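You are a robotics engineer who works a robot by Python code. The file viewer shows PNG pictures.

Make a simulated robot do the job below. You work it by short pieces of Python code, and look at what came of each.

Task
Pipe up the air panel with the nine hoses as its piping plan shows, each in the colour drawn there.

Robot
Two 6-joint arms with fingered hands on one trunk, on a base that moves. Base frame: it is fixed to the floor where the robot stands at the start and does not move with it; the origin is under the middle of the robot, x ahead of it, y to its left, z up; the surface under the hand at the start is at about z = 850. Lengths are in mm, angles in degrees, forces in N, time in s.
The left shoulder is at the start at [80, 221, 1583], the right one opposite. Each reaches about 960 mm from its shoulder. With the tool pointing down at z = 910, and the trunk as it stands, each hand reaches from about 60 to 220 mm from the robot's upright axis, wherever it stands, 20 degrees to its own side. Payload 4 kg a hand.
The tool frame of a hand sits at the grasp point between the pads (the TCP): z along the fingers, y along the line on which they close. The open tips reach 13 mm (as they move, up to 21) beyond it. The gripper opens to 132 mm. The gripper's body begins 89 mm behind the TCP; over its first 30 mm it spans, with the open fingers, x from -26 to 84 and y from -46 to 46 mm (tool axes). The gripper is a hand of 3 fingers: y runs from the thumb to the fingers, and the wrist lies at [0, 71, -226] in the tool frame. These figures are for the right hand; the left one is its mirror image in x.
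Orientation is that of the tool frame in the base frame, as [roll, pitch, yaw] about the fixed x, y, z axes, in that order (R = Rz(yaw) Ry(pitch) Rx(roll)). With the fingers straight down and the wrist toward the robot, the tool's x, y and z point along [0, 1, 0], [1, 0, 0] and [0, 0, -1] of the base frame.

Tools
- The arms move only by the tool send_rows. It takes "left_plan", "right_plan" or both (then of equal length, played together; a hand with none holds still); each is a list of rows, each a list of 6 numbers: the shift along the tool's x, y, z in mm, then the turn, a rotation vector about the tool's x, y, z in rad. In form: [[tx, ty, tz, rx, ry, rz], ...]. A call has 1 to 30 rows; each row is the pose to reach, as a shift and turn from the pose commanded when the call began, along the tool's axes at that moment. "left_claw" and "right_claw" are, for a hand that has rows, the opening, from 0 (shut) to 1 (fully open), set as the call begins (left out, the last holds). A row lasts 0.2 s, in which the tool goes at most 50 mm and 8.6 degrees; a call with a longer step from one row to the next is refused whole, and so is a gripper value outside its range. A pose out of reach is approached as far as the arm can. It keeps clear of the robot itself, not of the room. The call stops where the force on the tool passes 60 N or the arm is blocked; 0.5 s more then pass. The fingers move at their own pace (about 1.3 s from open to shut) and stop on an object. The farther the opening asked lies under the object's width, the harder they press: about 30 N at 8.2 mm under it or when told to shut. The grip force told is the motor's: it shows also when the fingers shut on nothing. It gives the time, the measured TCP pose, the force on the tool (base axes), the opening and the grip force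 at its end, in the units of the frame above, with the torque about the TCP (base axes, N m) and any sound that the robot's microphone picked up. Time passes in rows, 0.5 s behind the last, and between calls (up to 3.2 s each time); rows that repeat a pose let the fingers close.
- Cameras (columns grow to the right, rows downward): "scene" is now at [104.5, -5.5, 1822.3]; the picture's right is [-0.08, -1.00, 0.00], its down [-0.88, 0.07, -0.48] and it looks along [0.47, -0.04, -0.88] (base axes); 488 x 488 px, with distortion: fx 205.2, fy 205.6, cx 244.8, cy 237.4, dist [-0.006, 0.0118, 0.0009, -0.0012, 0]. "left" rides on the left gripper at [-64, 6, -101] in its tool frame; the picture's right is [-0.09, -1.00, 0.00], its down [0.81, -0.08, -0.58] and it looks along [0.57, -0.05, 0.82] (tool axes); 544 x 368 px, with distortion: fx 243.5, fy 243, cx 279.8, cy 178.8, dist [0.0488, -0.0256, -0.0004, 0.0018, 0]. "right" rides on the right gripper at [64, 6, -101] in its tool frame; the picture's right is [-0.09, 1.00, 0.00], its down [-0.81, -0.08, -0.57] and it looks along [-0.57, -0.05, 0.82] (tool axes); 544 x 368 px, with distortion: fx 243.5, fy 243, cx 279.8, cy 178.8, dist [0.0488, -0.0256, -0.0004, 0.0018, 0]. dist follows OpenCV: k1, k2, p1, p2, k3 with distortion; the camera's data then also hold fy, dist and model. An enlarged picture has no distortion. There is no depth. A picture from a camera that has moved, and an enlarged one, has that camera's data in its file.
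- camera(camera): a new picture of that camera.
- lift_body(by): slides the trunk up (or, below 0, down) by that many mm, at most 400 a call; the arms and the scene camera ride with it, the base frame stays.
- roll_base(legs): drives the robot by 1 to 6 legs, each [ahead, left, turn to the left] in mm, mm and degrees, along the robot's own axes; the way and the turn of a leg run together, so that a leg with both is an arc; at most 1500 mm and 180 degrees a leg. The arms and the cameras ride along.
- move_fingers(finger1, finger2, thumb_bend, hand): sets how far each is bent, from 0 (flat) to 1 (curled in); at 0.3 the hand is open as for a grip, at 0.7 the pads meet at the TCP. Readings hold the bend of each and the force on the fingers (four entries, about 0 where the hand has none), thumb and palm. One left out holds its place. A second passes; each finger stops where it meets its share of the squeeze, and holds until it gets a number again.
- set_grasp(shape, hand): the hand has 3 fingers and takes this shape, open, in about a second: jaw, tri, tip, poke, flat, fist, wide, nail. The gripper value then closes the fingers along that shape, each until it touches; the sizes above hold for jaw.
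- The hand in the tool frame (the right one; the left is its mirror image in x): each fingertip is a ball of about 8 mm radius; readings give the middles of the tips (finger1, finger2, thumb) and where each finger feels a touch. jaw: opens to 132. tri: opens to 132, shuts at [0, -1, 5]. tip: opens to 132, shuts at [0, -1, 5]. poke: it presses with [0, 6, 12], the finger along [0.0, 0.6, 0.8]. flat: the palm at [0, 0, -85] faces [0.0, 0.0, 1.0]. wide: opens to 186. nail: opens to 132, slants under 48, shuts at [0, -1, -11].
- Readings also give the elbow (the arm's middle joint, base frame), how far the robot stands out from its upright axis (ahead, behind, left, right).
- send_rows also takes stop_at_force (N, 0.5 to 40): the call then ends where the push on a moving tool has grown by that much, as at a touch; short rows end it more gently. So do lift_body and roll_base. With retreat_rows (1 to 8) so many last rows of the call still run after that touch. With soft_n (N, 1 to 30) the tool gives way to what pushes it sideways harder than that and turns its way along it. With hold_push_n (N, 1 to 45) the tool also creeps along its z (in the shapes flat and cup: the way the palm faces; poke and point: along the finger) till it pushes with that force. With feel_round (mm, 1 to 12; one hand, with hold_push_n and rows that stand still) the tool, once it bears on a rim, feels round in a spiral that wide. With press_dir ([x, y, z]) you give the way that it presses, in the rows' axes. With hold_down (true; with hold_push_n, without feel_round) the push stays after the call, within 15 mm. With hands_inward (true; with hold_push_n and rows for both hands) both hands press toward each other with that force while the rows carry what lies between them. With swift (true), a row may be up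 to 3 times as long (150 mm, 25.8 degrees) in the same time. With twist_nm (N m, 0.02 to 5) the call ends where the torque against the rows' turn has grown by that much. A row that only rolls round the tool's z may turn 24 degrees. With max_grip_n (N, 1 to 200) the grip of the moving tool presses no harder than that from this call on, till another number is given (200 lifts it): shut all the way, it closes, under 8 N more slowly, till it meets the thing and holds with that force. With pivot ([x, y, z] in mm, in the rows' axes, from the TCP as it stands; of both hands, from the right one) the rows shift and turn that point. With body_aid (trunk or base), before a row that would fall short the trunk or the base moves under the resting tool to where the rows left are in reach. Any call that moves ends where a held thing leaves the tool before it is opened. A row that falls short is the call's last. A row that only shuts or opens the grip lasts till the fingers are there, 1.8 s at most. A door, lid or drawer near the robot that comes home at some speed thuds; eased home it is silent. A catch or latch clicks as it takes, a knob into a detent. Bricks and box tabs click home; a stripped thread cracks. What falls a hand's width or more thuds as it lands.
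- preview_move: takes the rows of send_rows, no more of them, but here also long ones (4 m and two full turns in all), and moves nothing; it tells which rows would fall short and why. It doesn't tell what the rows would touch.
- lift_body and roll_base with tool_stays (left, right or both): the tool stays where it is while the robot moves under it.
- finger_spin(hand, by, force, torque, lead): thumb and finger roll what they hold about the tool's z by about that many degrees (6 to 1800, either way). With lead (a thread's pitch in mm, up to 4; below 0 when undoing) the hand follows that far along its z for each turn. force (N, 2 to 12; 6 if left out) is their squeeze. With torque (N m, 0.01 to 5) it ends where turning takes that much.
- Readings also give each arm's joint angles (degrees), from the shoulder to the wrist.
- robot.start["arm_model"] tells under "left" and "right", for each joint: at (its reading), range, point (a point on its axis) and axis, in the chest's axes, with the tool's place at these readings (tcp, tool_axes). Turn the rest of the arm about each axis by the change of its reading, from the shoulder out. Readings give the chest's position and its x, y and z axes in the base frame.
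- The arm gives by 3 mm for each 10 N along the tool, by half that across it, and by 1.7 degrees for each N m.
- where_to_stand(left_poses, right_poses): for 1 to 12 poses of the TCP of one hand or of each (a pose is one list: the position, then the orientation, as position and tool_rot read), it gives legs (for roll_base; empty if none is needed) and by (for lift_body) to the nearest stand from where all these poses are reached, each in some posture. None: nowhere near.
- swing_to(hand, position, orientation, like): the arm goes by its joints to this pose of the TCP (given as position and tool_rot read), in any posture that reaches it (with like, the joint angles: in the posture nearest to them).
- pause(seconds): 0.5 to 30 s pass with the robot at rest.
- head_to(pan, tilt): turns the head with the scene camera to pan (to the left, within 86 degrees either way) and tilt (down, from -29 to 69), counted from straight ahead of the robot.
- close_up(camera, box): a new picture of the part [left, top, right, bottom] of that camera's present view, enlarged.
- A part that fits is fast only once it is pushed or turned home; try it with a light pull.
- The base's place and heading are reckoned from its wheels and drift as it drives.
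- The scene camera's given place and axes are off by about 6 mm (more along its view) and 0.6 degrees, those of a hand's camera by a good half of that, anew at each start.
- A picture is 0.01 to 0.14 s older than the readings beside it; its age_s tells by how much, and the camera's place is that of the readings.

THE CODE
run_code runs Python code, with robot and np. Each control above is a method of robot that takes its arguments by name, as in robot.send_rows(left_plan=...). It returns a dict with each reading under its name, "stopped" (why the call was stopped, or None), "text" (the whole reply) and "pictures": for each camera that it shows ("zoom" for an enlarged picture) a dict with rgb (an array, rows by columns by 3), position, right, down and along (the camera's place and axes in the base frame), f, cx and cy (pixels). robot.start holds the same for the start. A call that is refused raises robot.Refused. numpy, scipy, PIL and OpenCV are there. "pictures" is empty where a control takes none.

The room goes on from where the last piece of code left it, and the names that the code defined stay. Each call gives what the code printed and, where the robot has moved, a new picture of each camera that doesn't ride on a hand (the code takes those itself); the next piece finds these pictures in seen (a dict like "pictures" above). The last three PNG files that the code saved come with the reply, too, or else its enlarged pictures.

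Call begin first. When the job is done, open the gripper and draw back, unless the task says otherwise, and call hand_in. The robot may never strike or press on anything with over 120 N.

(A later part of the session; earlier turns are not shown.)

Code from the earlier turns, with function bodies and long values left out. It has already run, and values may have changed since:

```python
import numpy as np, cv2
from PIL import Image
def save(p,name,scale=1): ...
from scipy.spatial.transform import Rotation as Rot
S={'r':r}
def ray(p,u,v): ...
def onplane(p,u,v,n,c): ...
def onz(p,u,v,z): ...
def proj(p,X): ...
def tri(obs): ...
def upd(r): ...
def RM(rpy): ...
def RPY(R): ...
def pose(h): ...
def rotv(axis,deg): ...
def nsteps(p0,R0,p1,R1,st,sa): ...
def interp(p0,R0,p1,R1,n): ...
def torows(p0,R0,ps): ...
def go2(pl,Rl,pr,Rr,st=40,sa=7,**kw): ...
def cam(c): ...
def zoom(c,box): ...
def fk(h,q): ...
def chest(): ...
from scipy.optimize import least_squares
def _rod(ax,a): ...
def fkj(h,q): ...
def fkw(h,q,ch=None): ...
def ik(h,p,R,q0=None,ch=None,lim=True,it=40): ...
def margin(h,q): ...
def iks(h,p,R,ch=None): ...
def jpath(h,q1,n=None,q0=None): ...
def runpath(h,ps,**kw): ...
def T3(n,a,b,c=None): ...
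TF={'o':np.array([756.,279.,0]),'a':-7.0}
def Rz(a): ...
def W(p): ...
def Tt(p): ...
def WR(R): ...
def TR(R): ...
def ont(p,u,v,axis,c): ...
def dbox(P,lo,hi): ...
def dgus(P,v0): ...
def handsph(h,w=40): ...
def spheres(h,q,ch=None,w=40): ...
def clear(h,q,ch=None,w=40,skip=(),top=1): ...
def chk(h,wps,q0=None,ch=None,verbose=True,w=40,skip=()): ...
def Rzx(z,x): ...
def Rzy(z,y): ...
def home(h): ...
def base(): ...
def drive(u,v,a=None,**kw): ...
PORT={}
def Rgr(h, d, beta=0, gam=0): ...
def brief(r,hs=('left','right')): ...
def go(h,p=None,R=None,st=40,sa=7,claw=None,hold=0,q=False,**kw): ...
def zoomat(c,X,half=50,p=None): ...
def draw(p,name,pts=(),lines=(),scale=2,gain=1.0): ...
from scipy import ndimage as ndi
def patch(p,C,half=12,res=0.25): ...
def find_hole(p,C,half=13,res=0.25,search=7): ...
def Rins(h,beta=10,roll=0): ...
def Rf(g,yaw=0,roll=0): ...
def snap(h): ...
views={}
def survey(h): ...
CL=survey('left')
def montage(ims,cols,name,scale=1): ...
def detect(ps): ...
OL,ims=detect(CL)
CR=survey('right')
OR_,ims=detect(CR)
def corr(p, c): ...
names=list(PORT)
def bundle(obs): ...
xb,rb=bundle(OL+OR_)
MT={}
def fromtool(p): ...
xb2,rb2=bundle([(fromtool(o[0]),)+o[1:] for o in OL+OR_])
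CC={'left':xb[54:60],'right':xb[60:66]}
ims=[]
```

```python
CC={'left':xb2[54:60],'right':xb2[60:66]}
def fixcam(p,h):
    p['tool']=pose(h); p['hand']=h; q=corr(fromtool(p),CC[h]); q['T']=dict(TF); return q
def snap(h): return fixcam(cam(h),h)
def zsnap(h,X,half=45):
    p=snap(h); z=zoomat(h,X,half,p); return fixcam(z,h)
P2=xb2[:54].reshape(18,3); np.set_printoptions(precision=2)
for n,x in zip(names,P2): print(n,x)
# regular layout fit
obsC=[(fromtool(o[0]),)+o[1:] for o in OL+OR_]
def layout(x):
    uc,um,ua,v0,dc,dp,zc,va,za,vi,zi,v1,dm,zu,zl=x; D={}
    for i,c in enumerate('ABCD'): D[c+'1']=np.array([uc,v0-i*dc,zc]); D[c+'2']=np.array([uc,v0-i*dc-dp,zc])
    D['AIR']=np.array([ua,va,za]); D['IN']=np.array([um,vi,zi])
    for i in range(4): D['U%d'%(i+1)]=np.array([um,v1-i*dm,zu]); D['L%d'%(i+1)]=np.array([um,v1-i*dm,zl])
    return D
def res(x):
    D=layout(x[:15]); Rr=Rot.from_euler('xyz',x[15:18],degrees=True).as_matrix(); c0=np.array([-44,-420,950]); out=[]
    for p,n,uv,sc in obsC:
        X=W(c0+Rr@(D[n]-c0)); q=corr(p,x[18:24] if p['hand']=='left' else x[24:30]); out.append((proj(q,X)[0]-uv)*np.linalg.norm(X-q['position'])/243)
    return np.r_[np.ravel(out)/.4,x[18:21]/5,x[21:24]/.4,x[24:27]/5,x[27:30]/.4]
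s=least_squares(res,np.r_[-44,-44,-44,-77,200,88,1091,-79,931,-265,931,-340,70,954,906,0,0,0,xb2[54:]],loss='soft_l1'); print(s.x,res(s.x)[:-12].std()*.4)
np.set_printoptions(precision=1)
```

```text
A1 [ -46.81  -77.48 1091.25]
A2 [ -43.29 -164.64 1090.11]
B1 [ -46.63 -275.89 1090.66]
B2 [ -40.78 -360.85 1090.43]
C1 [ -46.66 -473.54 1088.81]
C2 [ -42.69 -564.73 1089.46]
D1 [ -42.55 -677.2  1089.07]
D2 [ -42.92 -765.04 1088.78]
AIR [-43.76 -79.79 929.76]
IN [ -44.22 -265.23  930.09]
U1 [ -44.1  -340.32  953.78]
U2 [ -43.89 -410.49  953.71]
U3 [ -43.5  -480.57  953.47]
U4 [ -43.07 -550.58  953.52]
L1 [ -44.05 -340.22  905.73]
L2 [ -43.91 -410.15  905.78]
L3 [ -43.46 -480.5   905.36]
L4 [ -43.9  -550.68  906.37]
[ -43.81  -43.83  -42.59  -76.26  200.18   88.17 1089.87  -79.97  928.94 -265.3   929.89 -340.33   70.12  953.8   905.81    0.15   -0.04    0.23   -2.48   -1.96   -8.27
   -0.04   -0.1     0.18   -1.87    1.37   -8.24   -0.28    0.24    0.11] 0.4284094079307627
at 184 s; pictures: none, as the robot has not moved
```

```python
x=s.x; D=layout(x[:15]); Rr=Rot.from_euler('xyz',x[15:18],degrees=True).as_matrix(); c0=np.array([-44,-420,950]); CC={'left':x[18:24].copy(),'right':x[24:30].copy()}
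PW={n:W(c0+Rr@(D[n]-c0)) for n in D}
TF['a']=float(TF['a']+x[17]); TF['o']=TF['o']*0; d=PW['A1']-W([-43.8,-69.6,0]); d[2]=0; TF['o']=d
PORT={n:Tt(PW[n]) for n in PW}; print(PORT)
PL=dict(L=12.5,R=7.75,pin=25.5,rp=2.75,fer=-22,rf=4.5,rf2=3.6)
def chroma(im,col):
    f=np.asarray(im).astype(np.float32); r,g,b=f[...,0],f[...,1],f[...,2]; s=(r+g+b)/3+25
    if col=='red': return (r-np.maximum(g,b)-.3*np.maximum(g-b,0))/s
    if col=='blue': return (b-(r+g)/2)/s
    return (np.minimum(r,g*1.15)-b)/s
def ring(x,r,n,ph=0): 
    a=np.arange(n)*2*np.pi/n+ph; return np.stack([np.full(n,x),r*np.cos(a),r*np.sin(a)],1)
def parts():
    return dict(body=np.vstack([ring(-PL['L'],PL['R'],6),ring(PL['L'],PL['R'],6)]),pin=np.vstack([ring(PL['L'],PL['rp'],20),ring(PL['pin']-.6,PL['rp'],20),ring(PL['pin'],PL['rp']-.6,20)]),fer=np.vstack([ring(-PL['L'],PL['rf'],16),ring(PL['fer'],PL['rf2'],16)]))
def pproj(p,X):
    if p.get('dist') is not None: return proj(p,X)
    X=np.atleast_2d(X)-p['position']; z=X@p['along']; return np.stack([X@p['right']/z*p['f']+p['cx'],X@p['down']/z*p['f']+p['cy']],1)
def hulls(p,c,R):
    out={}
    for k,V in parts().items():
        uv=pproj(p,c+V@R.T); idx=cv2.convexHull(uv.astype(np.float32),returnPoints=False).ravel(); out[k]=(uv,idx,V)
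    return out
def inpoly(uv,idx,pt): return cv2.pointPolygonTest(uv[idx].astype(np.float32),(float(pt[0]),float(pt[1])),True)
def fingerocc(h):
    tp,tR=pose(h); tips=np.array(S['r'][h+'_fingertips']); out=[]
    for t in tips:
        s=np.sign(t[1]-tips[:,1].mean())
        for k in (0,6,12,18,26,34): out.append((tp+tR@(t+np.array([0,s*.85,-.5])*k),8.6))
    return out
def edgeobs(p,c,R,col,rng,occ=()):
    Hh=hulls(p,c,R); ppm=p['f']/((c-p['position'])@p['along']); obs=[]; H_,W_=p['rgb'].shape[:2]
    if 'ch_'+col not in p: p['ch_'+col]=cv2.GaussianBlur(chroma(p['rgb'],col),(0,0),0.7)
    if 'ch_brass' not in p: p['ch_brass']=cv2.GaussianBlur(chroma(p['rgb'],'brass'),(0,0),0.7)
    oc=[(pproj(p,X)[0],r*p['f']/((X-p['position'])@p['along']),np.linalg.norm(X-p['position'])) for X,r in occ]
    for k,ch in(('body',p['ch_'+col]),('pin',p['ch_brass'])):
        uv,idx,V=Hh[k]; cen=uv[idx].mean(0); acc=0
        for i,j in zip(idx,np.roll(idx,-1)):
            e=uv[j]-uv[i]; L=np.linalg.norm(e)
            if L<1e-6: continue
            n=np.array([e[1],-e[0]])/L
            if n@(uv[i]-cen)<0: n=-n
            step=ppm*(1.0 if k=='body' else .6); ts=np.arange(acc,L,step); acc=(ts[-1]+step-L) if len(ts) else acc-L
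            for t in ts/L:
                pt=uv[i]+e*t; Xm=V[i]+(V[j]-V[i])*t
                if k=='body' and (inpoly(*Hh['fer'][:2],pt)>-.7*ppm or ((col=='yellow' or (p['position']-c)@R[:,0]>10) and inpoly(*Hh['pin'][:2],pt)>-.7*ppm)): continue
                if k=='pin' and inpoly(*Hh['body'][:2],pt)>-.8*ppm: continue
                dd=np.linalg.norm(c+R@Xm-p['position'])
                if any(np.linalg.norm(pt-o)<r+.4*ppm and d<dd+5 for o,r,d in oc): continue
                ss=np.arange(-rng*ppm-1,rng*ppm+1.1,.5); q=pt+ss[:,None]*n
                if q.min()<0 or q[:,0].max()>W_-1 or q[:,1].max()>H_-1: continue
                pr=ndi.map_coordinates(ch,[q[:,1],q[:,0]],order=1); g=pr[:-4]-pr[4:]; m=g.argmax()
                if g[m]<0.07 or m==0 or m==len(g)-1: continue
                off=ss[m+2]+.25*(g[m-1]-g[m+1])/(g[m-1]-2*g[m]+g[m+1]-1e-9)
                obs.append((Xm,n,pt+off*n,ppm,k))
    return obs
def fitplug(views,c,R,col,sig,occs=None,rngs=(3,2,1.2,.8),prior=None):
    c0,R0=np.array(c,float),R.copy(); x=np.zeros(6); sig=np.array(sig,float)
    def ps(x): return c0+R0@x[:3],R0@Rot.from_rotvec(np.radians([0,x[4],x[5]])).as_matrix()@rotv([1,0,0],x[3])
    for rg in rngs:
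        c,R=ps(x); O=[edgeobs(p,c,R,col,rg,occs[i] if occs else ()) for i,p in enumerate(views)]
        A=[(p,np.array([o[0] for o in ob]),np.array([o[1] for o in ob]),np.array([o[2] for o in ob]),ob[0][3]) for p,ob in zip(views,O) if ob]
        if not A: return None
        def res(x):
            c,R=ps(x); return np.concatenate([((pproj(p,c+X@R.T)-t)*n).sum(1)/ppm/.25 for p,X,n,t,ppm in A]+[x/sig])
        s=least_squares(res,x,loss='cauchy',x_scale=[1,1,1,5,5,5]); x=s.x
    r=res(x)[:-6]*.25; c,R=ps(x)
    cov=np.linalg.inv(s.jac.T@s.jac)
    return dict(c=c,R=R,n=len(r),npin=sum(o[4]=='pin' for ob in O for o in ob),med=float(np.median(np.abs(r))),sd=np.sqrt(np.diag(cov)),O=O)
def overlay(p,F,i=0,scale=1,gain=1.):
    im=cv2.resize(np.clip(np.asarray(p['rgb'])*gain,0,255).astype(np.uint8),None,fx=scale,fy=scale,interpolation=cv2.INTER_CUBIC)
    for k,(uv,idx,V) in hulls(p,F['c'],F['R']).items():
        cv2.polylines(im,[np.round(((uv[idx]+.5)*scale-.5)*16).astype(np.int32)],True,(0,255,0),1,cv2.LINE_AA,4)
    return im
AZ=861.
def topview(p,C,hu,hv,res=.5,z=None):
    gu=np.arange(hu,-hu-1e-6,-res); gv=np.arange(hv,-hv-1e-6,-res); V,U=np.meshgrid(gv,gu)
    X=W(np.stack([C[0]+U.ravel(),C[1]+V.ravel(),np.full(U.size,z or AZ)],1)); uv=pproj(p,X); uv[((X-p['position'])@p['along'])<10]=-9
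    return cv2.remap(np.asarray(p['rgb']),uv[:,0].reshape(U.shape).astype(np.float32),uv[:,1].reshape(U.shape).astype(np.float32),cv2.INTER_LINEAR,borderValue=(110,110,115))
def coarse(p,C,col,ang=None,dang=40,search=20,res=.75):
    hs=search+30; T=topview(p,C,hs,hs,res); a=np.clip(chroma(T,col)-(.15 if col=='blue' else 0),0,.7); b=np.clip(chroma(T,'brass'),0,.7)
    k=int(30/res); U,V=-np.mgrid[-k:k+1,-k:k+1]*res; best=(-1e9,)
    for an in (np.arange(0,360,5) if ang is None else np.arange(ang-dang,ang+dang+1,4)):
        x=U*np.cos(np.radians(an))+V*np.sin(np.radians(an)); y=-U*np.sin(np.radians(an))+V*np.cos(np.radians(an))
        body=(abs(x)<12.5)&(abs(y)<7.5); pin=(x>12.5)&(x<25.5)&(abs(y)<2.8); hal=(abs(x)<19)&(abs(y)<12)&~body&~pin; ph=(x>14)&(x<29)&(abs(y)<7)&~pin
        m=cv2.matchTemplate(a,(body/body.sum()-hal/hal.sum()).astype(np.float32),cv2.TM_CCORR)+.6*cv2.matchTemplate(b,(pin/pin.sum()-ph/ph.sum()).astype(np.float32),cv2.TM_CCORR)
        i,j=np.unravel_index(m.argmax(),m.shape)
        if m[i,j]>best[0]: best=(float(m[i,j]),np.array([C[0]+hs-(i+k)*res,C[1]+hs-(j+k)*res,AZ]),float(an))
    return best
def dirv(an): return np.array([np.cos(np.radians(an)),np.sin(np.radians(an)),0])
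wp=[(W([-405,-725,905]),Rgr('right',[0,-1],0,15))]
chk('right',wp); go('right',*wp[0],claw=0.4,hold=3)
p=snap('right'); b=coarse(p,[-410,-741],'red',-90); print(b)
z=zsnap('right',W(b[1]),45)
F=fitplug([z],W(b[1]),WR(Rz(b[2])),'red',[10,10,3,10,3,20],[fingerocc('right')]); print({k:v for k,v in F.items() if k not in'OR'},Tt(F['c']),RPY(TR(F['R'])))
Image.fromarray(overlay(z,F,scale=2)).save('a.png')
```

```text
{'A1': array([ -43.8,  -69.6, 1090.8]), 'A2': array([ -43.8, -157.8, 1090.5]), 'B1': array([ -43.8, -269.8, 1090.2]), 'B2': array([ -43.8, -358. , 1090. ]), 'C1': array([ -43.8, -470. , 1089.7]), 'C2': array([ -43.8, -558.1, 1089.5]), 'D1': array([ -43.8, -670.1, 1089.2]), 'D2': array([ -43.8, -758.3, 1089. ]), 'AIR': array([-42.5, -72.9, 929.8]), 'IN': array([ -43.7, -258.2,  930.3]), 'U1': array([ -43.7, -333.3,  954. ]), 'L1': array([ -43.7, -333.2,  906. ]), 'U2': array([ -43.7, -403.4,  953.8]), 'L2': array([ -43.7, -403.3,  905.8]), 'U3': array([ -43.7, -473.6,  953.6]), 'L3': array([ -43.7, -473.4,  905.7]), 'U4': array([ -43.7, -543.7,  953.5]), 'L4': array([ -43.7, -543.5,  905.5])}
right [-405. -725.  905.] q [  29.5  -23.1    0.   105.8  -12.7 -104.5  -30.9] margin 11 err 0.0 jump 2 (33, 'table', 'tip')
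right T [-406.8 -724.9  905.3] F [0.1 0.4 0. ] w 51.7 g 0.0 q [  30  -24    0  107  -13 -104  -32]
  stopped: None ['left_mean force: [0.18, -0.19, 0.3]', 'right_mean force: [-0.65, -0.45, -0.62]']
(0.826221764087677, array([-413.2, -736.8,  861. ]), -90.0)
{'c': array([ 258.7, -401.8,  860.3]), 'n': 102, 'npin': 32, 'med': 0.048089427157338854, 'sd': array([0.3, 0.1, 0.6, 2.2, 0.7, 0.2])} [-413.2 -735.6  860.3] [  1.   -2.8 -90. ]
at 186 s; pictures: scene, a.png
```

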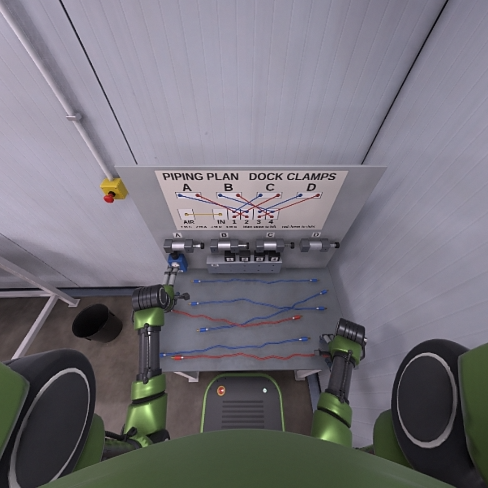

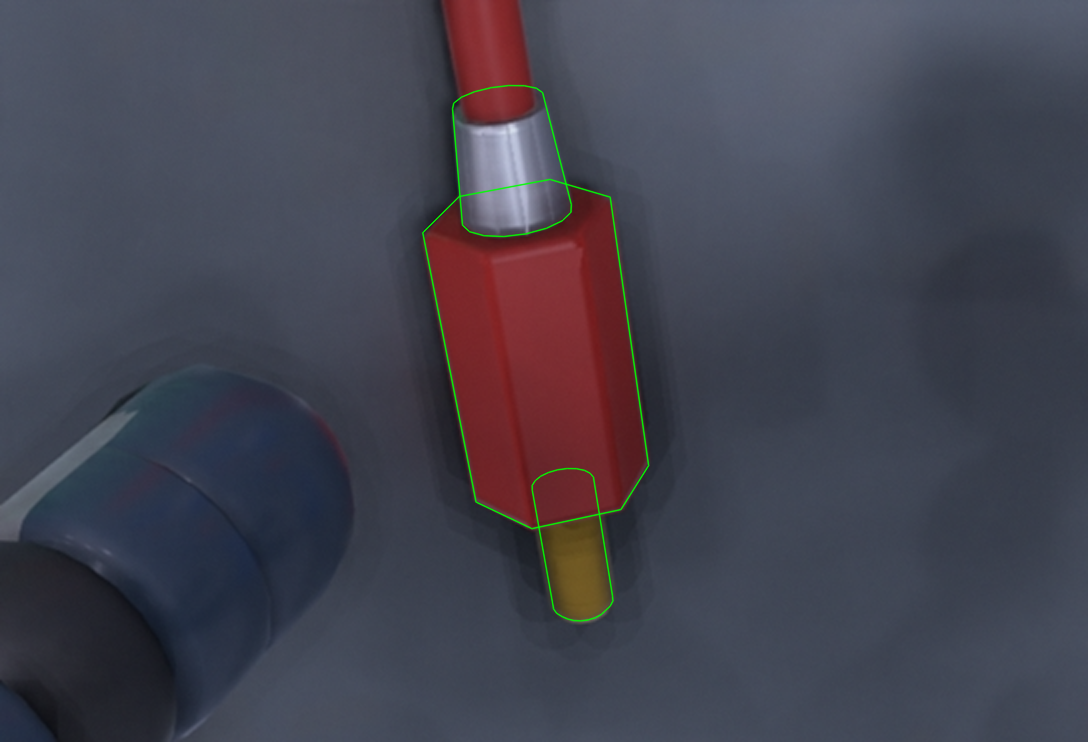

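```python
Vs=[z];Oc=[fingerocc('right')]
for pp,R in((W([-385,-765,900]),Rgr('right',[0,-1],-15,15)),(W([-420,-690,890]),Rgr('right',[0,-1],12,15))):
    go('right',pp,R,hold=3,q=True); Vs.append(zsnap('right',F['c'],45)); Oc.append(fingerocc('right'))
np.set_printoptions(precision=2)
Fs=[fitplug([v],F['c'],WR(Rz(-90)),'red',[10,10,3,10,3,20],[o]) for v,o in zip(Vs,Oc)]
for f in Fs: print(Tt(f['c']),RPY(TR(f['R'])),f['n'],f['med'])
base0=dict(PL)
def res(x):
    out=[]
    for i,(v,f) in enumerate(zip(Vs,Fs)):
        ob=f['O'][0]; X=np.array([o[0] for o in ob]); n=np.array([o[1] for o in ob]); t=np.array([o[2] for o in ob]); pin=np.array([o[4]=='pin' for o in ob])
        X=X.copy(); X[~pin,0]*=x[0]/12.5; X[~pin,1:]*=x[1]/7.75; X[pin,0]+=(x[2]-25.5)*(X[pin,0]-12.5)/13; X[pin,1:]*=x[3]/2.75
        c=F['c']+x[4:7]+x[8+3*i:11+3*i]; R=WR(Rz(-90+x[7]))
        out.append(((pproj(v,c+X@R.T)-t)*n).sum(1)/ob[0][3]/.1)
    return np.r_[np.concatenate(out),x[8:]/.5]
s=least_squares(res,np.r_[12.5,7.75,25.5,2.75,np.zeros(13)],loss='cauchy'); print(s.x,Tt(F['c']+s.x[4:7]))
np.set_printoptions(precision=1)
```

```text
right T [-408.5 -713.8  896.2] F [-0.2  0.1  0.1] w 52.0 g 0.1 q [  25  -25    0  106  -13 -102  -25]
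  stopped: None ["right hand out of reach, approached as far as the arm can: row 3 (row 3: the arm would meet the robot's body; short by 7.0 mm and 2.0 degrees)"]
Traceback (most recent call last):
  File "code40", line 3, in <module>
    go('right',pp,R,hold=3,q=True); Vs.append(zsnap('right',F['c'],45)); Oc.append(fingerocc('right'))
    ~~^^^^^^^^^^^^^^^^^^^^^^^^^^^^
  File "code30", line 10, in go
    brief(r,(h,)); raise RuntimeError('out of reach')
                   ^^^^^^^^^^^^^^^^^^^^^^^^^^^^^^^^^^
RuntimeError: out of reach
at 189 s; pictures: scene, 186_zoom.png
```

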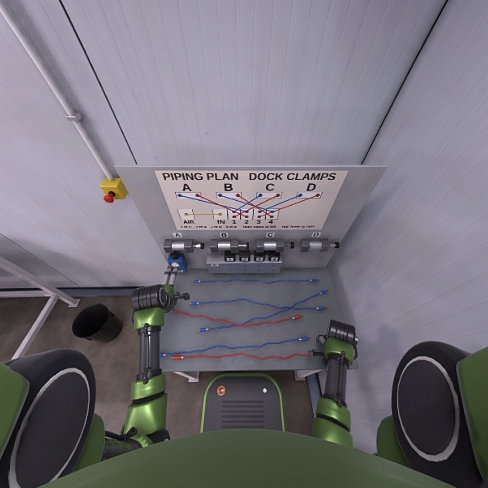

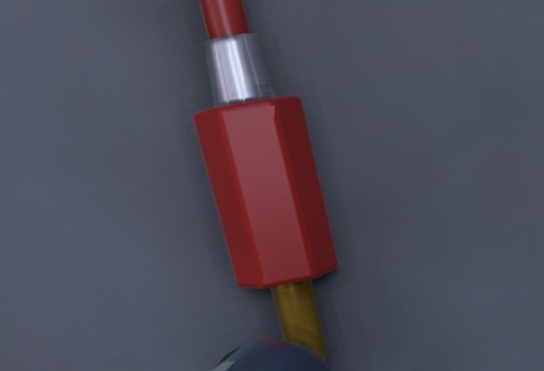

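```python
Rg=Rgr('right',[0,-1],0,3)
chk('right',[(W([-413,-728,885]),Rgr('right',[0,-1],0,8)),(W([-413,-728,864]),Rg)])
go('right',W([-413,-728,885]),Rgr('right',[0,-1],0,8),claw=0.3,hold=2)
go('right',W([-413,-728,875]),Rg,hold=1)
r=go('right',W([-413,-728,858]),Rg,st=1.5,stop_at_force=2); print(r['text'])
tp,tR=pose('right'); print(Tt(tp+np.array(r['right_fingertips'])@tR.T))
```

```text
right [-413. -728.  885.] q [  27.5  -19.3    0.    99.2  -15.3 -108.3  -29.3] margin 7 err 0.0 jump 4 (16, 'table', 'tip')
right [-413. -728.  864.] q [  25.4  -15.5    0.    91.8  -16.4 -109.8  -27. ] margin 5 err 0.0 jump 7 (-2, 'table', 'tip')
right T [-413.1 -727.5  884. ] F [-0.7 -0.3 -0.4] w 39.3 g 0.0 q [  28  -20    0  100  -15 -108  -30]
  stopped: None ['left_mean force: [0.15, 0.19, 0.3]', 'right_mean force: [-0.08, -0.18, -0.15]']
right T [-411.4 -729.5  874.2] F [-0.9 -0.1 -0.1] w 39.6 g 0.0 q [  26  -16    0   95  -17 -112  -28]
right T [-412.4 -726.2  865.7] F [-0.3 -0.7  1.5] w 40.0 g 0.0 q [  26  -16    0   93  -17 -110  -27]
  stopped: stopped in row 8 (right hand): the force on the tool changed by as much as was asked; the commanded pose now lies on the row's line, as far along as the tool got ['right_touch: [-, -, [1.6, -31.2, 14.2]]', "stopped in row 8 (right hand): the force on the tool changed by as much as was asked; the commanded pose now lies on the row's line, as far along as the tool got"]
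time_s: 192.9
left_position: [570.3, 175.8, 1061.6]
left_tool_rot: [124.9, -0.3, 82.3]
left_ft_force: [0.2, 0.8, -0.1]
left_wrist_torque: [0.02, 0.01, -0.04]
left_grip_width: 99.9
left_grasp_force: 0.0
left_shape: jaw
left_bend: [0.4, 0.4, 0.39]
left_finger forces: [0.1, 0.1, 0.1, 0.0, 0.1, 0.1]
left_fingertips: [[-11.2, 57.8, 5.2], [12.0, 57.7, 5.1], [-0.1, -59.5, 4.0]]
left_joint angles: [11.5, -18.4, 0.0, 120.8, 2.6, -87.5, -11.0]
left_elbow: [83.2, 174.5, 1211.2]
right_position: [260.6, -392.6, 865.7]
right_tool_rot: [177.3, 0.1, 82.6]
right_ft_force: [-0.4, -0.7, 1.5]
right_wrist_torque: [0.01, 0.03, -0.03]
right_grip_width: 40.0
right_grasp_force: 0.0
right_shape: jaw
right_bend: [0.58, 0.58, 0.58]
right_finger forces: [0.0, 0.1, 0.0, 0.0, 1.6, 0.1]
right_fingertips: [[12.1, 28.0, 4.9], [-12.0, 27.9, 5.1], [0.4, -29.5, 4.0]]
right_touch: [-, -, [1.6, -31.2, 14.2]]
right_joint angles: [25.6, -16.1, 0.0, 93.0, -16.7, -110.3, -27.3]
right_elbow: [47.7, -219.4, 1208.8]
right joints allow a turn about the tool's z of: [150.0, -100.0]
trunk travel left (down, up): [-833.0, 7.0]
robot x, y, heading: [53.7, -30.5, -7.9]
stands out: [529.0, 290.0, 319.0, 385.0]
chest position: [56.5, -28.4, 1580.0]
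chest axes: [[0.9902, -0.14, -0.0009], [0.14, 0.9902, 0.0], [0.0009, -0.0001, 1.0]]
head pan, tilt: [0.1, 52.0]
stopped in row 8 (right hand): the force on the tool changed by as much as was asked; the commanded pose now lies on the row's line, as far along as the tool got
[[-384.2 -714.1  862.1]
 [-384.3 -738.2  861.9]
 [-441.7 -725.8  860.3]]
at 193 s; pictures: scene
```

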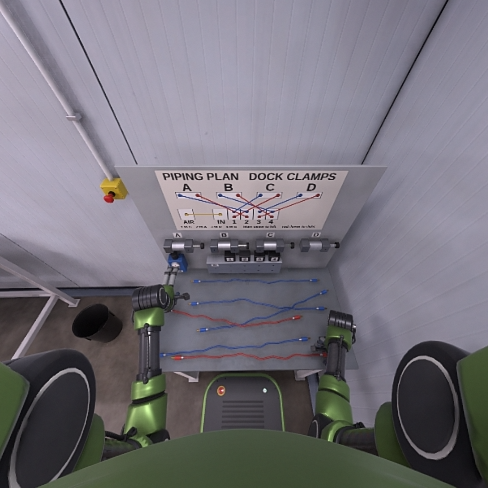

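```python
Vs.append(zsnap('right',F['c'],42)); Oc.append(fingerocc('right'))
np.set_printoptions(precision=2)
Fs=[fitplug([v],F['c'],WR(Rz(-90)),'red',[10,10,3,10,3,20],[o]) for v,o in zip(Vs,Oc)]
for f in Fs: print(Tt(f['c']),RPY(TR(f['R'])),f['n'],f['med'])
def res(x):
    out=[]
    for i,(v,f) in enumerate(zip(Vs,Fs)):
        ob=f['O'][0]; X=np.array([o[0] for o in ob]); n=np.array([o[1] for o in ob]); t=np.array([o[2] for o in ob]); pin=np.array([o[4]=='pin' for o in ob])
        X=X.copy(); X[~pin,0]*=x[0]/12.5; X[~pin,1:]*=x[1]/7.75; X[pin,0]+=(x[2]-25.5)*(X[pin,0]-12.5)/13; X[pin,1:]*=x[3]/2.75
        c=F['c']+x[4:7]+x[8+3*i:11+3*i]; R=WR(Rz(-90+x[7]))
        out.append(((pproj(v,c+X@R.T)-t)*n).sum(1)/ob[0][3]/.1)
    return np.r_[np.concatenate(out),x[8:]/.5,(F['c'][2]+x[6]-857)/wz]
for wz in(10,.2):
    s=least_squares(res,np.r_[12.5,7.75,25.5,2.75,np.zeros(13)],loss='cauchy' if wz>1 else 'soft_l1'); print(s.x,Tt(F['c']+s.x[4:7]))
np.set_printoptions(precision=1)
Image.fromarray(overlay(Vs[-1],Fs[-1],scale=2)).save('a.png')
```

```text
[-413.17 -735.57  860.25] [  1.05  -2.81 -89.96] 102 0.04892450175772656
[-413.92 -736.82  862.03] [ 11.08  -1.42 -89.38] 106 0.049154559610313876
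[-412.56 -735.27  857.48] [ -0.09  -3.31 -89.64] 96 0.03829215182380871
[12.96  7.93 27.    3.02  0.23 -1.68 -5.11  0.31 -0.   -0.45  1.   -1.29  0.09 -0.03  0.2   0.18 -0.21] [-412.73 -737.19  855.16]
[12.85  7.86 26.75  3.    0.04 -1.26 -3.3   0.36  0.11 -0.17  0.5  -1.03 -0.19 -0.1   0.47  0.46 -0.96] [-412.97 -736.81  856.97]
at 193 s; pictures: a.png
```

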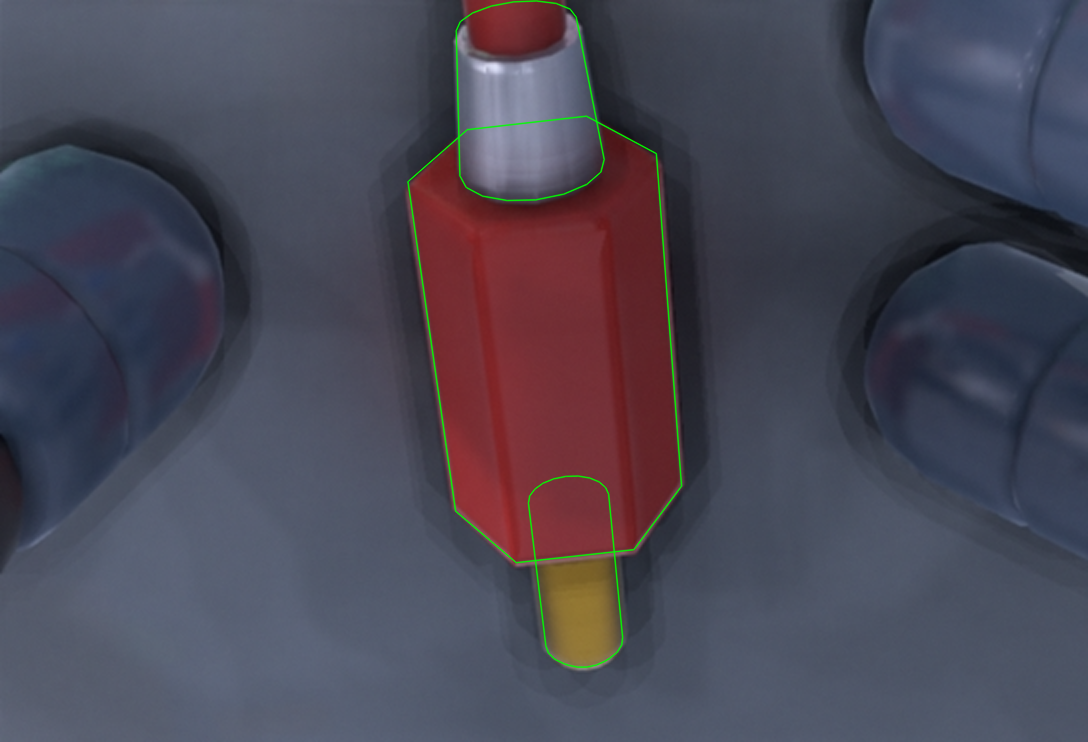

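```python
PL.update(L=13,R=7.93,pin=27,rp=3.0,fer=-23,rf=4.6,rf2=3.7); AZ=857.; TZ=850.
def fine(h,p,R,n=2,tol=.7,claw=None):
    for i in range(n):
        p0,R0=pose(h)
        if i and np.linalg.norm(p0-p)<tol: break
        go(h,p,R,hold=2,q=True,claw=claw)
def tipsT(h):
    tp,tR=pose(h); return Tt(tp+np.array(S['r'][h+'_fingertips'])@tR.T)
def grasp_pose(h,c,an,beta,gam,shift=8.5,zc=866):
    R=Rgr(h,dirv(an),beta,gam); m=np.array([c[0],c[1],zc])-shift*dirv(an)
    return W(m)-R@np.array([0,-.5,4.5]),R
c=np.array([-413,-736.8,857]); gp,gR=grasp_pose('right',c,-90,8,4)
go('right',gp+[0,0,4],gR,claw=0.2,hold=3); 
r=go('right',gp-[0,0,10],gR,st=1.2,stop_at_force=1.5); print(tipsT('right'))
r=upd(robot.send_rows(right_plan=[[0,0,0,0,0,0]]*5,right_claw=0,max_grip_n=20)); brief(r,('right',)); print(r['right_fingertips'],r['right_finger forces'],tipsT('right'))
z=zsnap('right',W(c),42); save(z,'a.png',2)
```

```text
right T [-412.7 -729.2  873.2] F [-0.4 -0.5  0.4] w 25.8 g 0.0 q [  20  -19    0   97  -19 -109  -19]
  stopped: None ['left_mean force: [0.22, 0.23, -0.19]', 'right_mean force: [-0.21, 0.24, 0.36]']
right T [-413.6 -727.4  867. ] F [-1.1 -0.1 -0.1] w 26.0 g 0.0 q [  20  -19    0   95  -19 -108  -18]
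  stopped: stopped in row 9 (right hand): the force on the tool changed by as much as was asked; the commanded pose now lies on the row's line, as far along as the tool got ['right_touch: [-, -, [5.2, -24.0, 15.1]]', "stopped in row 9 (right hand): the force on the tool changed by as much as was asked; the commanded pose now lies on the row's line, as far along as the tool got"]
[[-392.2 -715.5  861.5]
 [-392.3 -739.8  865.2]
 [-436.2 -727.8  861.1]]
right T [-413.8 -727.4  866.9] F [ 0.1 -0.5  0.4] w 7.3 g 4.4 q [  20  -19    0   95  -19 -108  -18]
  stopped: None ['left_mean force: [-0.04, -0.08, 0.0]', 'right_mean force: [0.05, 0.1, 0.49]', 'right_touch: [[10.8, 3.8, 7.8], [-11.0, 5.5, 7.5], [0.0, -5.2, 7.4]]']
[[11.6, 11.4, 4.9], [-11.9, 11.3, 5.3], [0.1, -11.9, 4.4]] [1.9, 2.6, 0.1, 0.0, 4.4, 0.1] [[-402.1 -716.5  861.3]
 [-402.2 -739.8  864.2]
 [-425.3 -728.   861.7]]
at 198 s; pictures: scene, a.png
```

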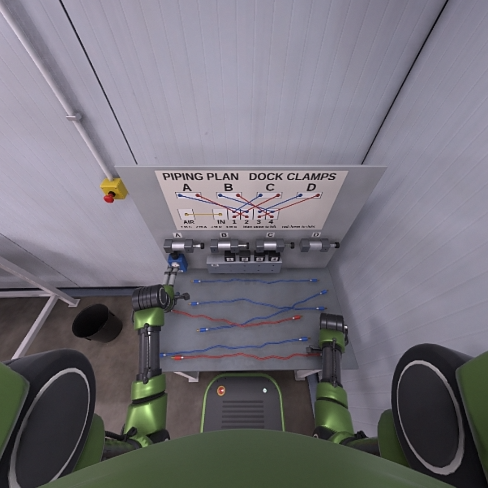

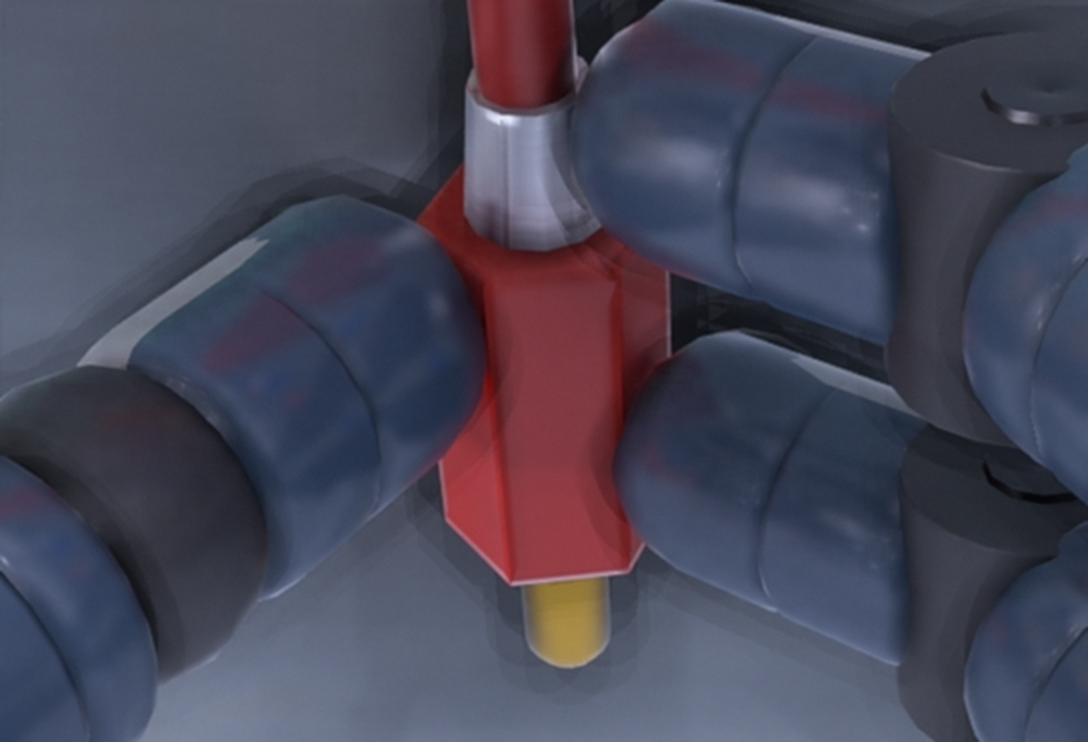

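```python
r=upd(robot.send_rows(right_plan=[[0,0,0,0,0,0]]*8,right_claw=0)); brief(r,('right',)); print(r['right_fingertips'],r['right_finger forces'])
tp,tR=pose('right')
r=go('right',tp+[0,0,15],tR@rotv([1,0,0],-4),st=4,hold=3); print(r['right_fingertips'],r['right_finger forces'])
def inhand(h,col,show='a.png',init=None):
    s=1 if h=='left' else -1; tp,tR=pose(h)
    c0,R0=init or (np.array([s*8.5,0,8.]),Rzx([0,0,-1],[s,0,.1]))
    z=zsnap(h,tp+tR@np.array([s*10,0,8]),42); oc=fingerocc(h); best=None
    for ro in(0,30):
      for dz in(0,4,-4):
        f=fitplug([z],tp+tR@(c0+[0,0,dz]),tR@R0@rotv([1,0,0],ro),col,[6,4,4,30,10,10],[oc],rngs=(4,3,2,1.2,.8))
        if f:
            f['score']=f['n']/(.1+f['med'])
            if best is None or f['score']>best['score']: best=f
    f=best; f['ct']=tR.T@(f['c']-tp); f['Rt']=tR.T@f['R']; a=f['Rt'][:,0]
    print('inhand c',f['ct'],'beta %.1f yaw %.1f'%(np.degrees(np.arcsin(a[2])),np.degrees(np.arcsin(a[1]))),'roll %.0f'%(np.degrees(np.arctan2(f['Rt'][2,1],f['Rt'][1,1]))%60),'n',f['n'],f['npin'],'med %.2f'%f['med'],'sd',f['sd'])
    f['z']=z
    if show: Image.fromarray(overlay(z,f,scale=2 if show=='a.png' else 1)).save(show)
    return f
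G=inhand('right','red')
```

```text
right T [-413.8 -727.4  867. ] F [-0.1 -0.3  1. ] w 7.3 g 4.9 q [  20  -19    0   95  -19 -108  -18]
  stopped: None ['left_mean force: [-0.13, -0.18, 0.13]', 'right_mean force: [-0.15, -0.07, 0.76]', 'right_touch: [[11.4, 5.3, 8.4], [-10.5, 6.3, 9.1], [0.4, -5.3, 8.9]]']
[[11.6, 11.4, 4.9], [-11.9, 11.3, 5.3], [0.1, -11.9, 4.4]] [1.9, 2.6, 0.0, 0.0, 4.5, 0.1]
right T [-413.5 -727.1  876.6] F [-1.8 -0.6  0.3] w 0.0 g 15.5 q [  21  -21    0   99  -18 -107  -20]
  stopped: stopped in row 5 (right hand): the held thing left the tool; the commanded pose is now the measured one ['stopped in row 5 (right hand): the held thing left the tool; the commanded pose is now the measured one']
[[11.6, 4.3, 5.6], [-11.8, 5.9, 4.8], [-0.3, -5.7, 4.3]] [0.1, 0.0, 0.1, 0.0, 0.0, 0.0]
inhand c [-4.2  0.9 11.9] beta -0.6 yaw 0.5 roll 33 n 8 1 med 0.04 sd [1.1 1.3 1.9 3.6 8.3 5.7]
at 201 s; pictures: scene, a.png
```

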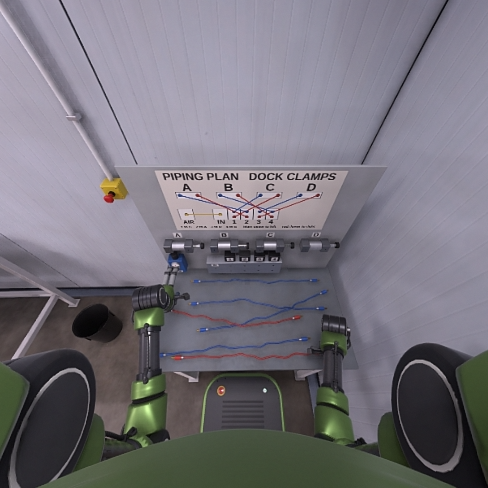

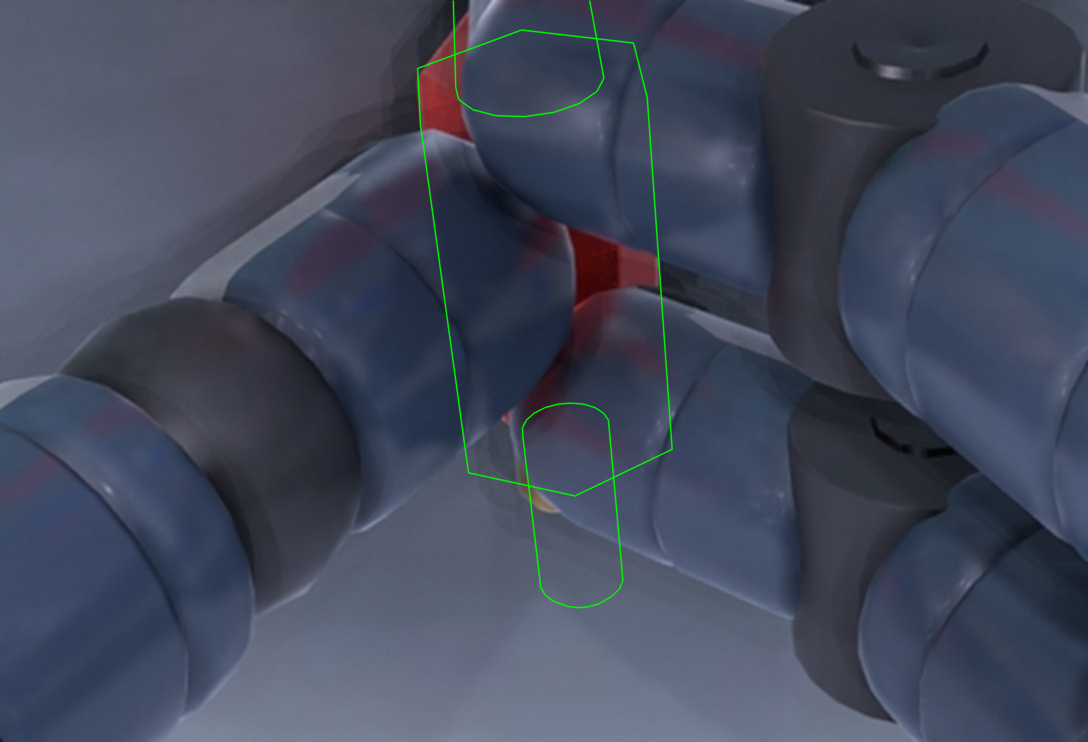

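```python
go('right',W([-413,-730,895]),Rgr('right',[0,-1],0,12),claw=0.2,hold=1)
upd(robot.set_grasp(shape='nail',hand='right'))
r=upd(robot.send_rows(right_plan=[[0]*6]*3,right_claw=0.22)); print(r['right_fingertips'],r['right_grip_width'])
def findplug(h,C,col,ang=None,search=20,dang=40,show='a.png',free=False):
    p=snap(h); b=coarse(p,C,col,ang,dang,search); z=zsnap(h,W(b[1]),45); oc=[fingerocc(h)]
    Fs=[fitplug([z],W(b[1]),WR(Rz(b[2]))@rotv([1,0,0],ro),col,[10,10,4 if free else .7,20 if free else 5,10 if free else 1.5,20],oc) for ro in((0,20,40) if free else (0,))]
    F=max([f for f in Fs if f],key=lambda f:f['n']/(.1+f['med'])); c=Tt(F['c']); e=RPY(TR(F['R']))
    print('plug',col,'coarse %.2f'%b[0],c,'rpy',e,'n',F['n'],F['npin'],'med %.2f'%F['med'])
    F['z']=z; F['T']=c; F['an']=e[2]; F['e']=e
    if show: Image.fromarray(overlay(z,F)).save(show)
    return F
F=findplug('right',[-413,-737],'red',-90)
```

```text
right T [-413.6 -731.7  896.8] F [-0.2  0.4 -0.2] w 26.3 g 0.3 q [  31  -22    0  104  -15 -106  -33]
[[12.2, 21.6, -11.4], [-12.2, 22.1, -11.2], [0.2, -23.2, -11.8]] 28.5
plug red coarse 0.80 [-411.  -738.1  856.2] rpy [  2.4   0.8 -91.4] n 106 33 med 0.05
at 206 s; pictures: scene, a.png
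```

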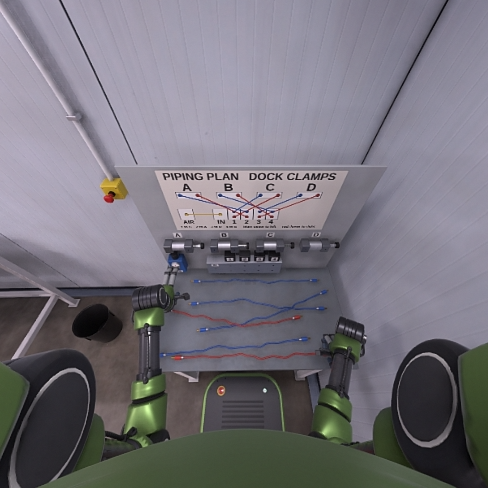

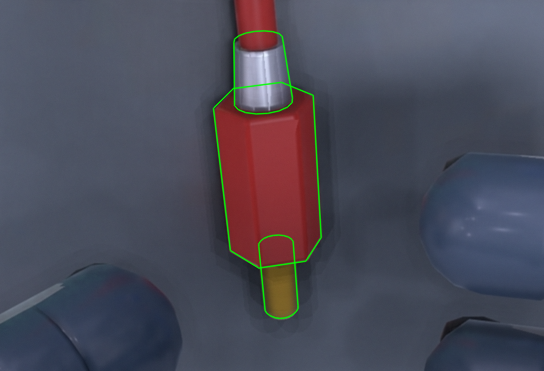

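```python
def grasp_pose(h,c,an,beta,gam,shift=8.5,zc=866,tz=-11.5):
    R=Rgr(h,dirv(an),beta,gam); m=np.array([c[0],c[1],zc])-shift*dirv(an)
    return W(m)-R@np.array([0,-.5,tz]),R
gp,gR=grasp_pose('right',F['T'],F['an'],0,0.5,zc=866)
chk('right',[(gp+[0,0,12],gR@rotv([1,0,0],-3)),(gp,gR)])
go('right',gp+[0,0,12],gR@rotv([1,0,0],-3),hold=1,q=True); go('right',gp,gR,hold=2); print(tipsT('right'))
r=go('right',gp-[0,0,12],gR,st=1.2,stop_at_force=2); print(tipsT('right'))
r=upd(robot.send_rows(right_plan=[[0]*6]*8,right_claw=0,max_grip_n=20,hold_push_n=3)); brief(r,('right',)); print(r['right_fingertips'],r['right_finger forces'],tipsT('right'))
z=zsnap('right',F['c'],42); save(z,'a.png',2)
```

```text
right [-410.2 -729.6  866.5] q [  26.   -15.2    0.    92.3  -15.8 -110.4  -26.3] margin 5 err 0.0 jump 6 (3, 'table', 'tip')
right [-410.2 -729.6  854.5] q [  24.9  -12.8    0.    87.6  -16.3 -111.1  -25.1] margin 4 err 0.0 jump 5 (-8, 'table', 'tip')
right T [-408.7 -731.6  856. ] F [-0.2 -0.1  0.2] w 28.5 g 0.0 q [  26  -14    0   88  -16 -111  -25]
  stopped: None ['left_mean force: [-0.14, 0.1, 0.04]', 'right_mean force: [-0.13, -0.29, -0.95]']
[[-386.9 -720.   867.6]
 [-387.1 -744.4  867.4]
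 [-432.  -730.7  867.6]]
right T [-411.  -729.4  849.3] F [-0.   0.2  1.4] w 28.8 g 0.1 q [  25  -13    0   87  -16 -110  -26]
  stopped: stopped in row 7 (right hand): the force on the tool changed by as much as was asked; the commanded pose now lies on the row's line, as far along as the tool got ['right_touch: [-, -, [1.1, -23.9, -1.1]]', "stopped in row 7 (right hand): the force on the tool changed by as much as was asked; the commanded pose now lies on the row's line, as far along as the tool got"]
[[-389.3 -717.6  860.9]
 [-389.3 -742.   860.7]
 [-433.9 -729.   859.9]]
right T [-410.9 -729.4  849.2] F [-0.1 -0.8  2.7] w 9.8 g 5.1 q [  25  -13    0   87  -16 -110  -26]
  stopped: None ['left_mean force: [-0.18, -0.15, -0.03]', 'right_mean force: [0.19, -0.22, 3.06]', 'right_touch: [[10.0, 5.3, -10.4], [-10.7, 6.8, -8.2], [-0.4, -7.6, -9.0]]']
[[11.4, 10.5, -11.2], [-12.0, 13.6, -11.1], [-0.2, -13.7, -12.6]] [1.8, 4.1, 0.1, 0.0, 5.1, 0.0] [[-400.4 -718.2  860.5]
 [-397.7 -741.6  860.4]
 [-424.8 -729.3  861.7]]
at 213 s; pictures: scene, a.png
```

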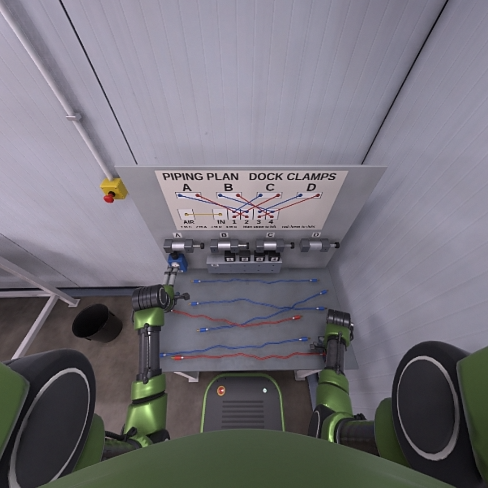

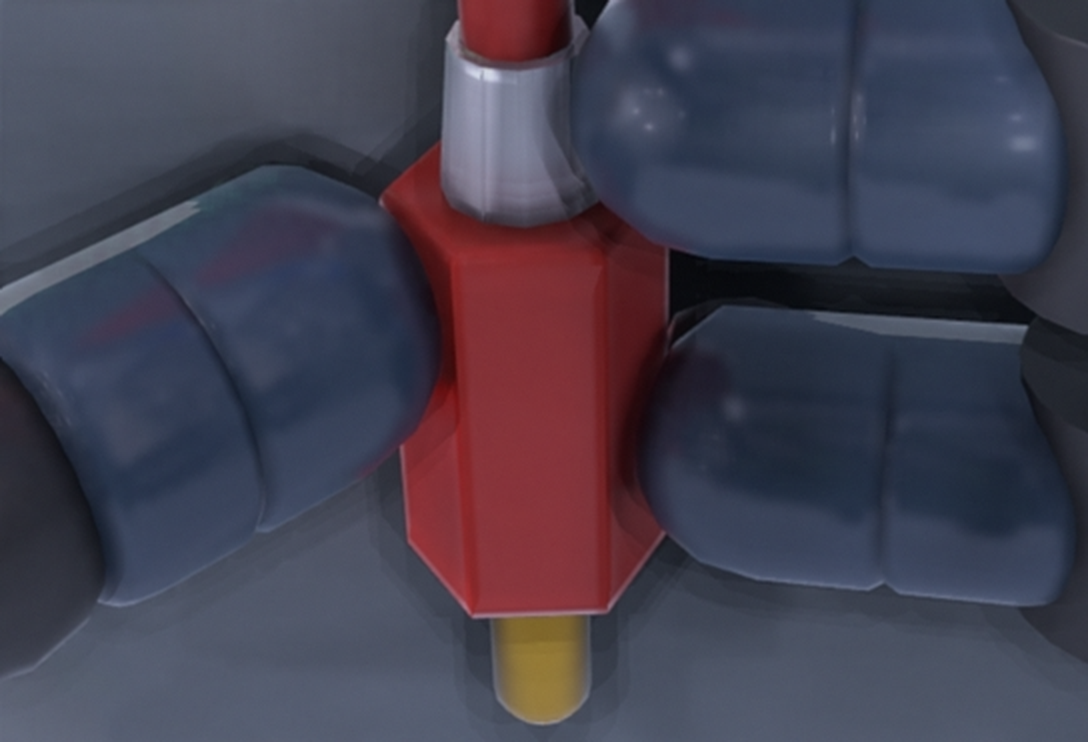

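```python
tp,tR=pose('right')
r=go('right',tp+[0,0,20],tR@rotv([1,0,0],-3),st=6,hold=4); print(r['right_fingertips'],r['right_finger forces'])
G=inhand('right','red',init=(np.array([-8.5,0,-8.]),Rzx([0,0,-1],[-1,0,0])))
```

```text
right T [-410.7 -728.8  868. ] F [0.4 0.1 0.2] w 6.3 g 18.1 q [  26  -16    0   93  -16 -110  -27]
  stopped: None ['left_mean force: [-0.21, 0.29, 0.07]', 'right_mean force: [-0.12, 0.1, -0.2]', 'right_touch: [[7.2, 4.9, -4.1], [-8.9, 5.7, -4.6], [-1.9, -6.3, -8.8]]']
[[12.4, 10.4, -11.3], [-12.2, 11.1, -9.7], [0.2, -9.9, -14.4]] [5.6, 7.4, 0.0, 0.0, 12.1, 0.0]
inhand c [-9.1 -0.9 -3.6] beta -2.8 yaw -3.0 roll 10 n 30 4 med 0.02 sd [0.8 0.1 1.  2.1 3.2 0.5]
at 215 s; pictures: scene, a.png
```

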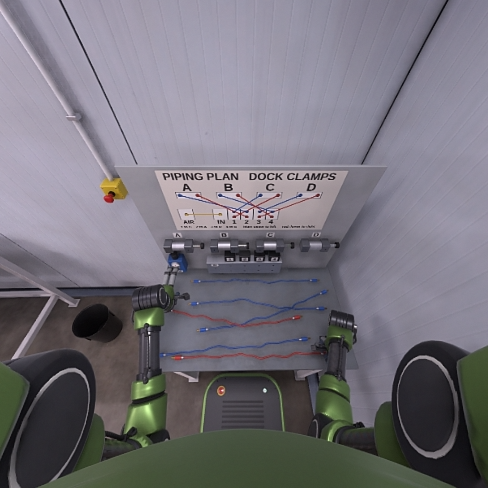

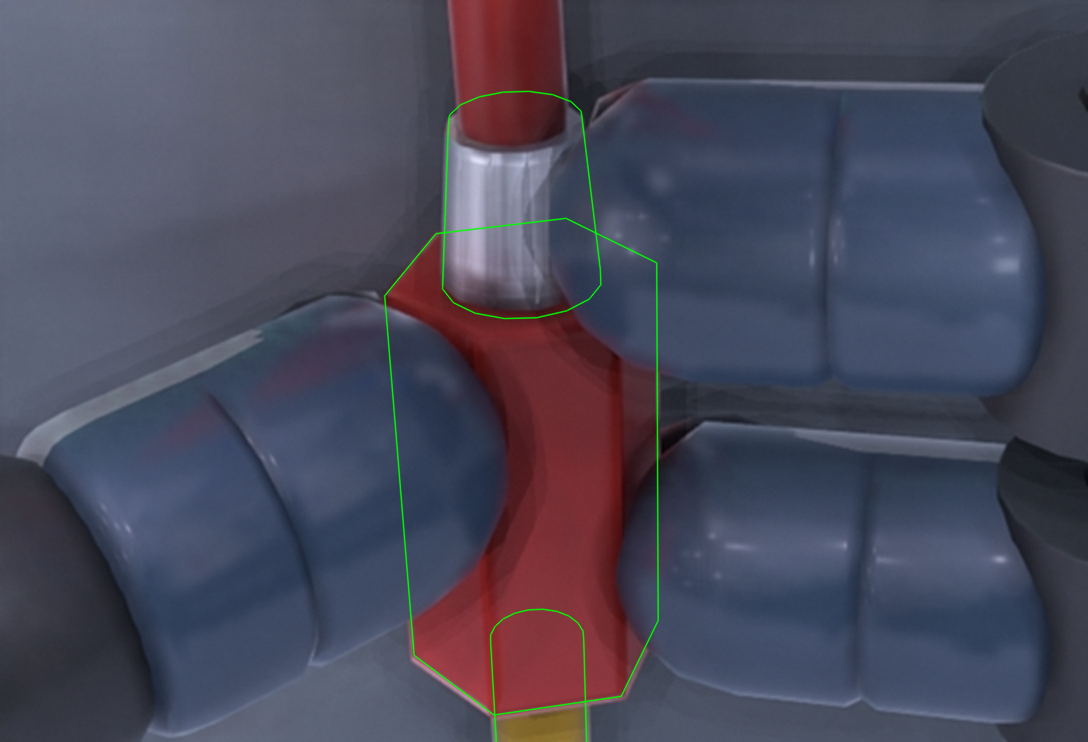

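```python
for b,ro in((0,0),(0,15),(0,-15),(0,30),(0,-30),(10,0)):
    q,e=ik('right',W([-95,-758,1085]),Rins('right',b,ro),[0,10,0,90,-40,-90,-70],lim=False); print(b,ro,q,e,clear('right',q))
print(TR(Rins('right',0,30)))
```

```text
0 0 [   7.9   19.8    0.    88.1  -40.   -98.4 -108.1] 0.0639276181567226 (27, 'cyl', 'finger')
0 15 [  14.7   22.1    0.    86.4  -24.6 -100.6 -111.6] 0.002010555223908066 (27, 'cyl', 'finger')
0 -15 [   1.5   18.3    0.    85.9  -55.5  -96.5 -103. ] 0.03596023485597925 (25, 'cyl', 'finger')
0 30 [  21.1   25.     0.    81.    -9.6 -102.3 -114. ] 0.017861544456716234 (20, 'wallR', 'wrist')
0 -30 [ -4.   17.8   0.   79.9 -70.5 -95.8 -96.3] 0.016182607230573593 (25, 'cyl', 'finger')
10 0 [   8.6   13.9    0.    96.   -37.9  -92.1 -103.3] 0.006193891586885373 (30, 'cyl', 'tip')
[[-1.  -0.  -0. ]
 [ 0.   0.9  0.5]
 [ 0.   0.5 -0.9]]
at 215 s; pictures: none, as the robot has not moved
```

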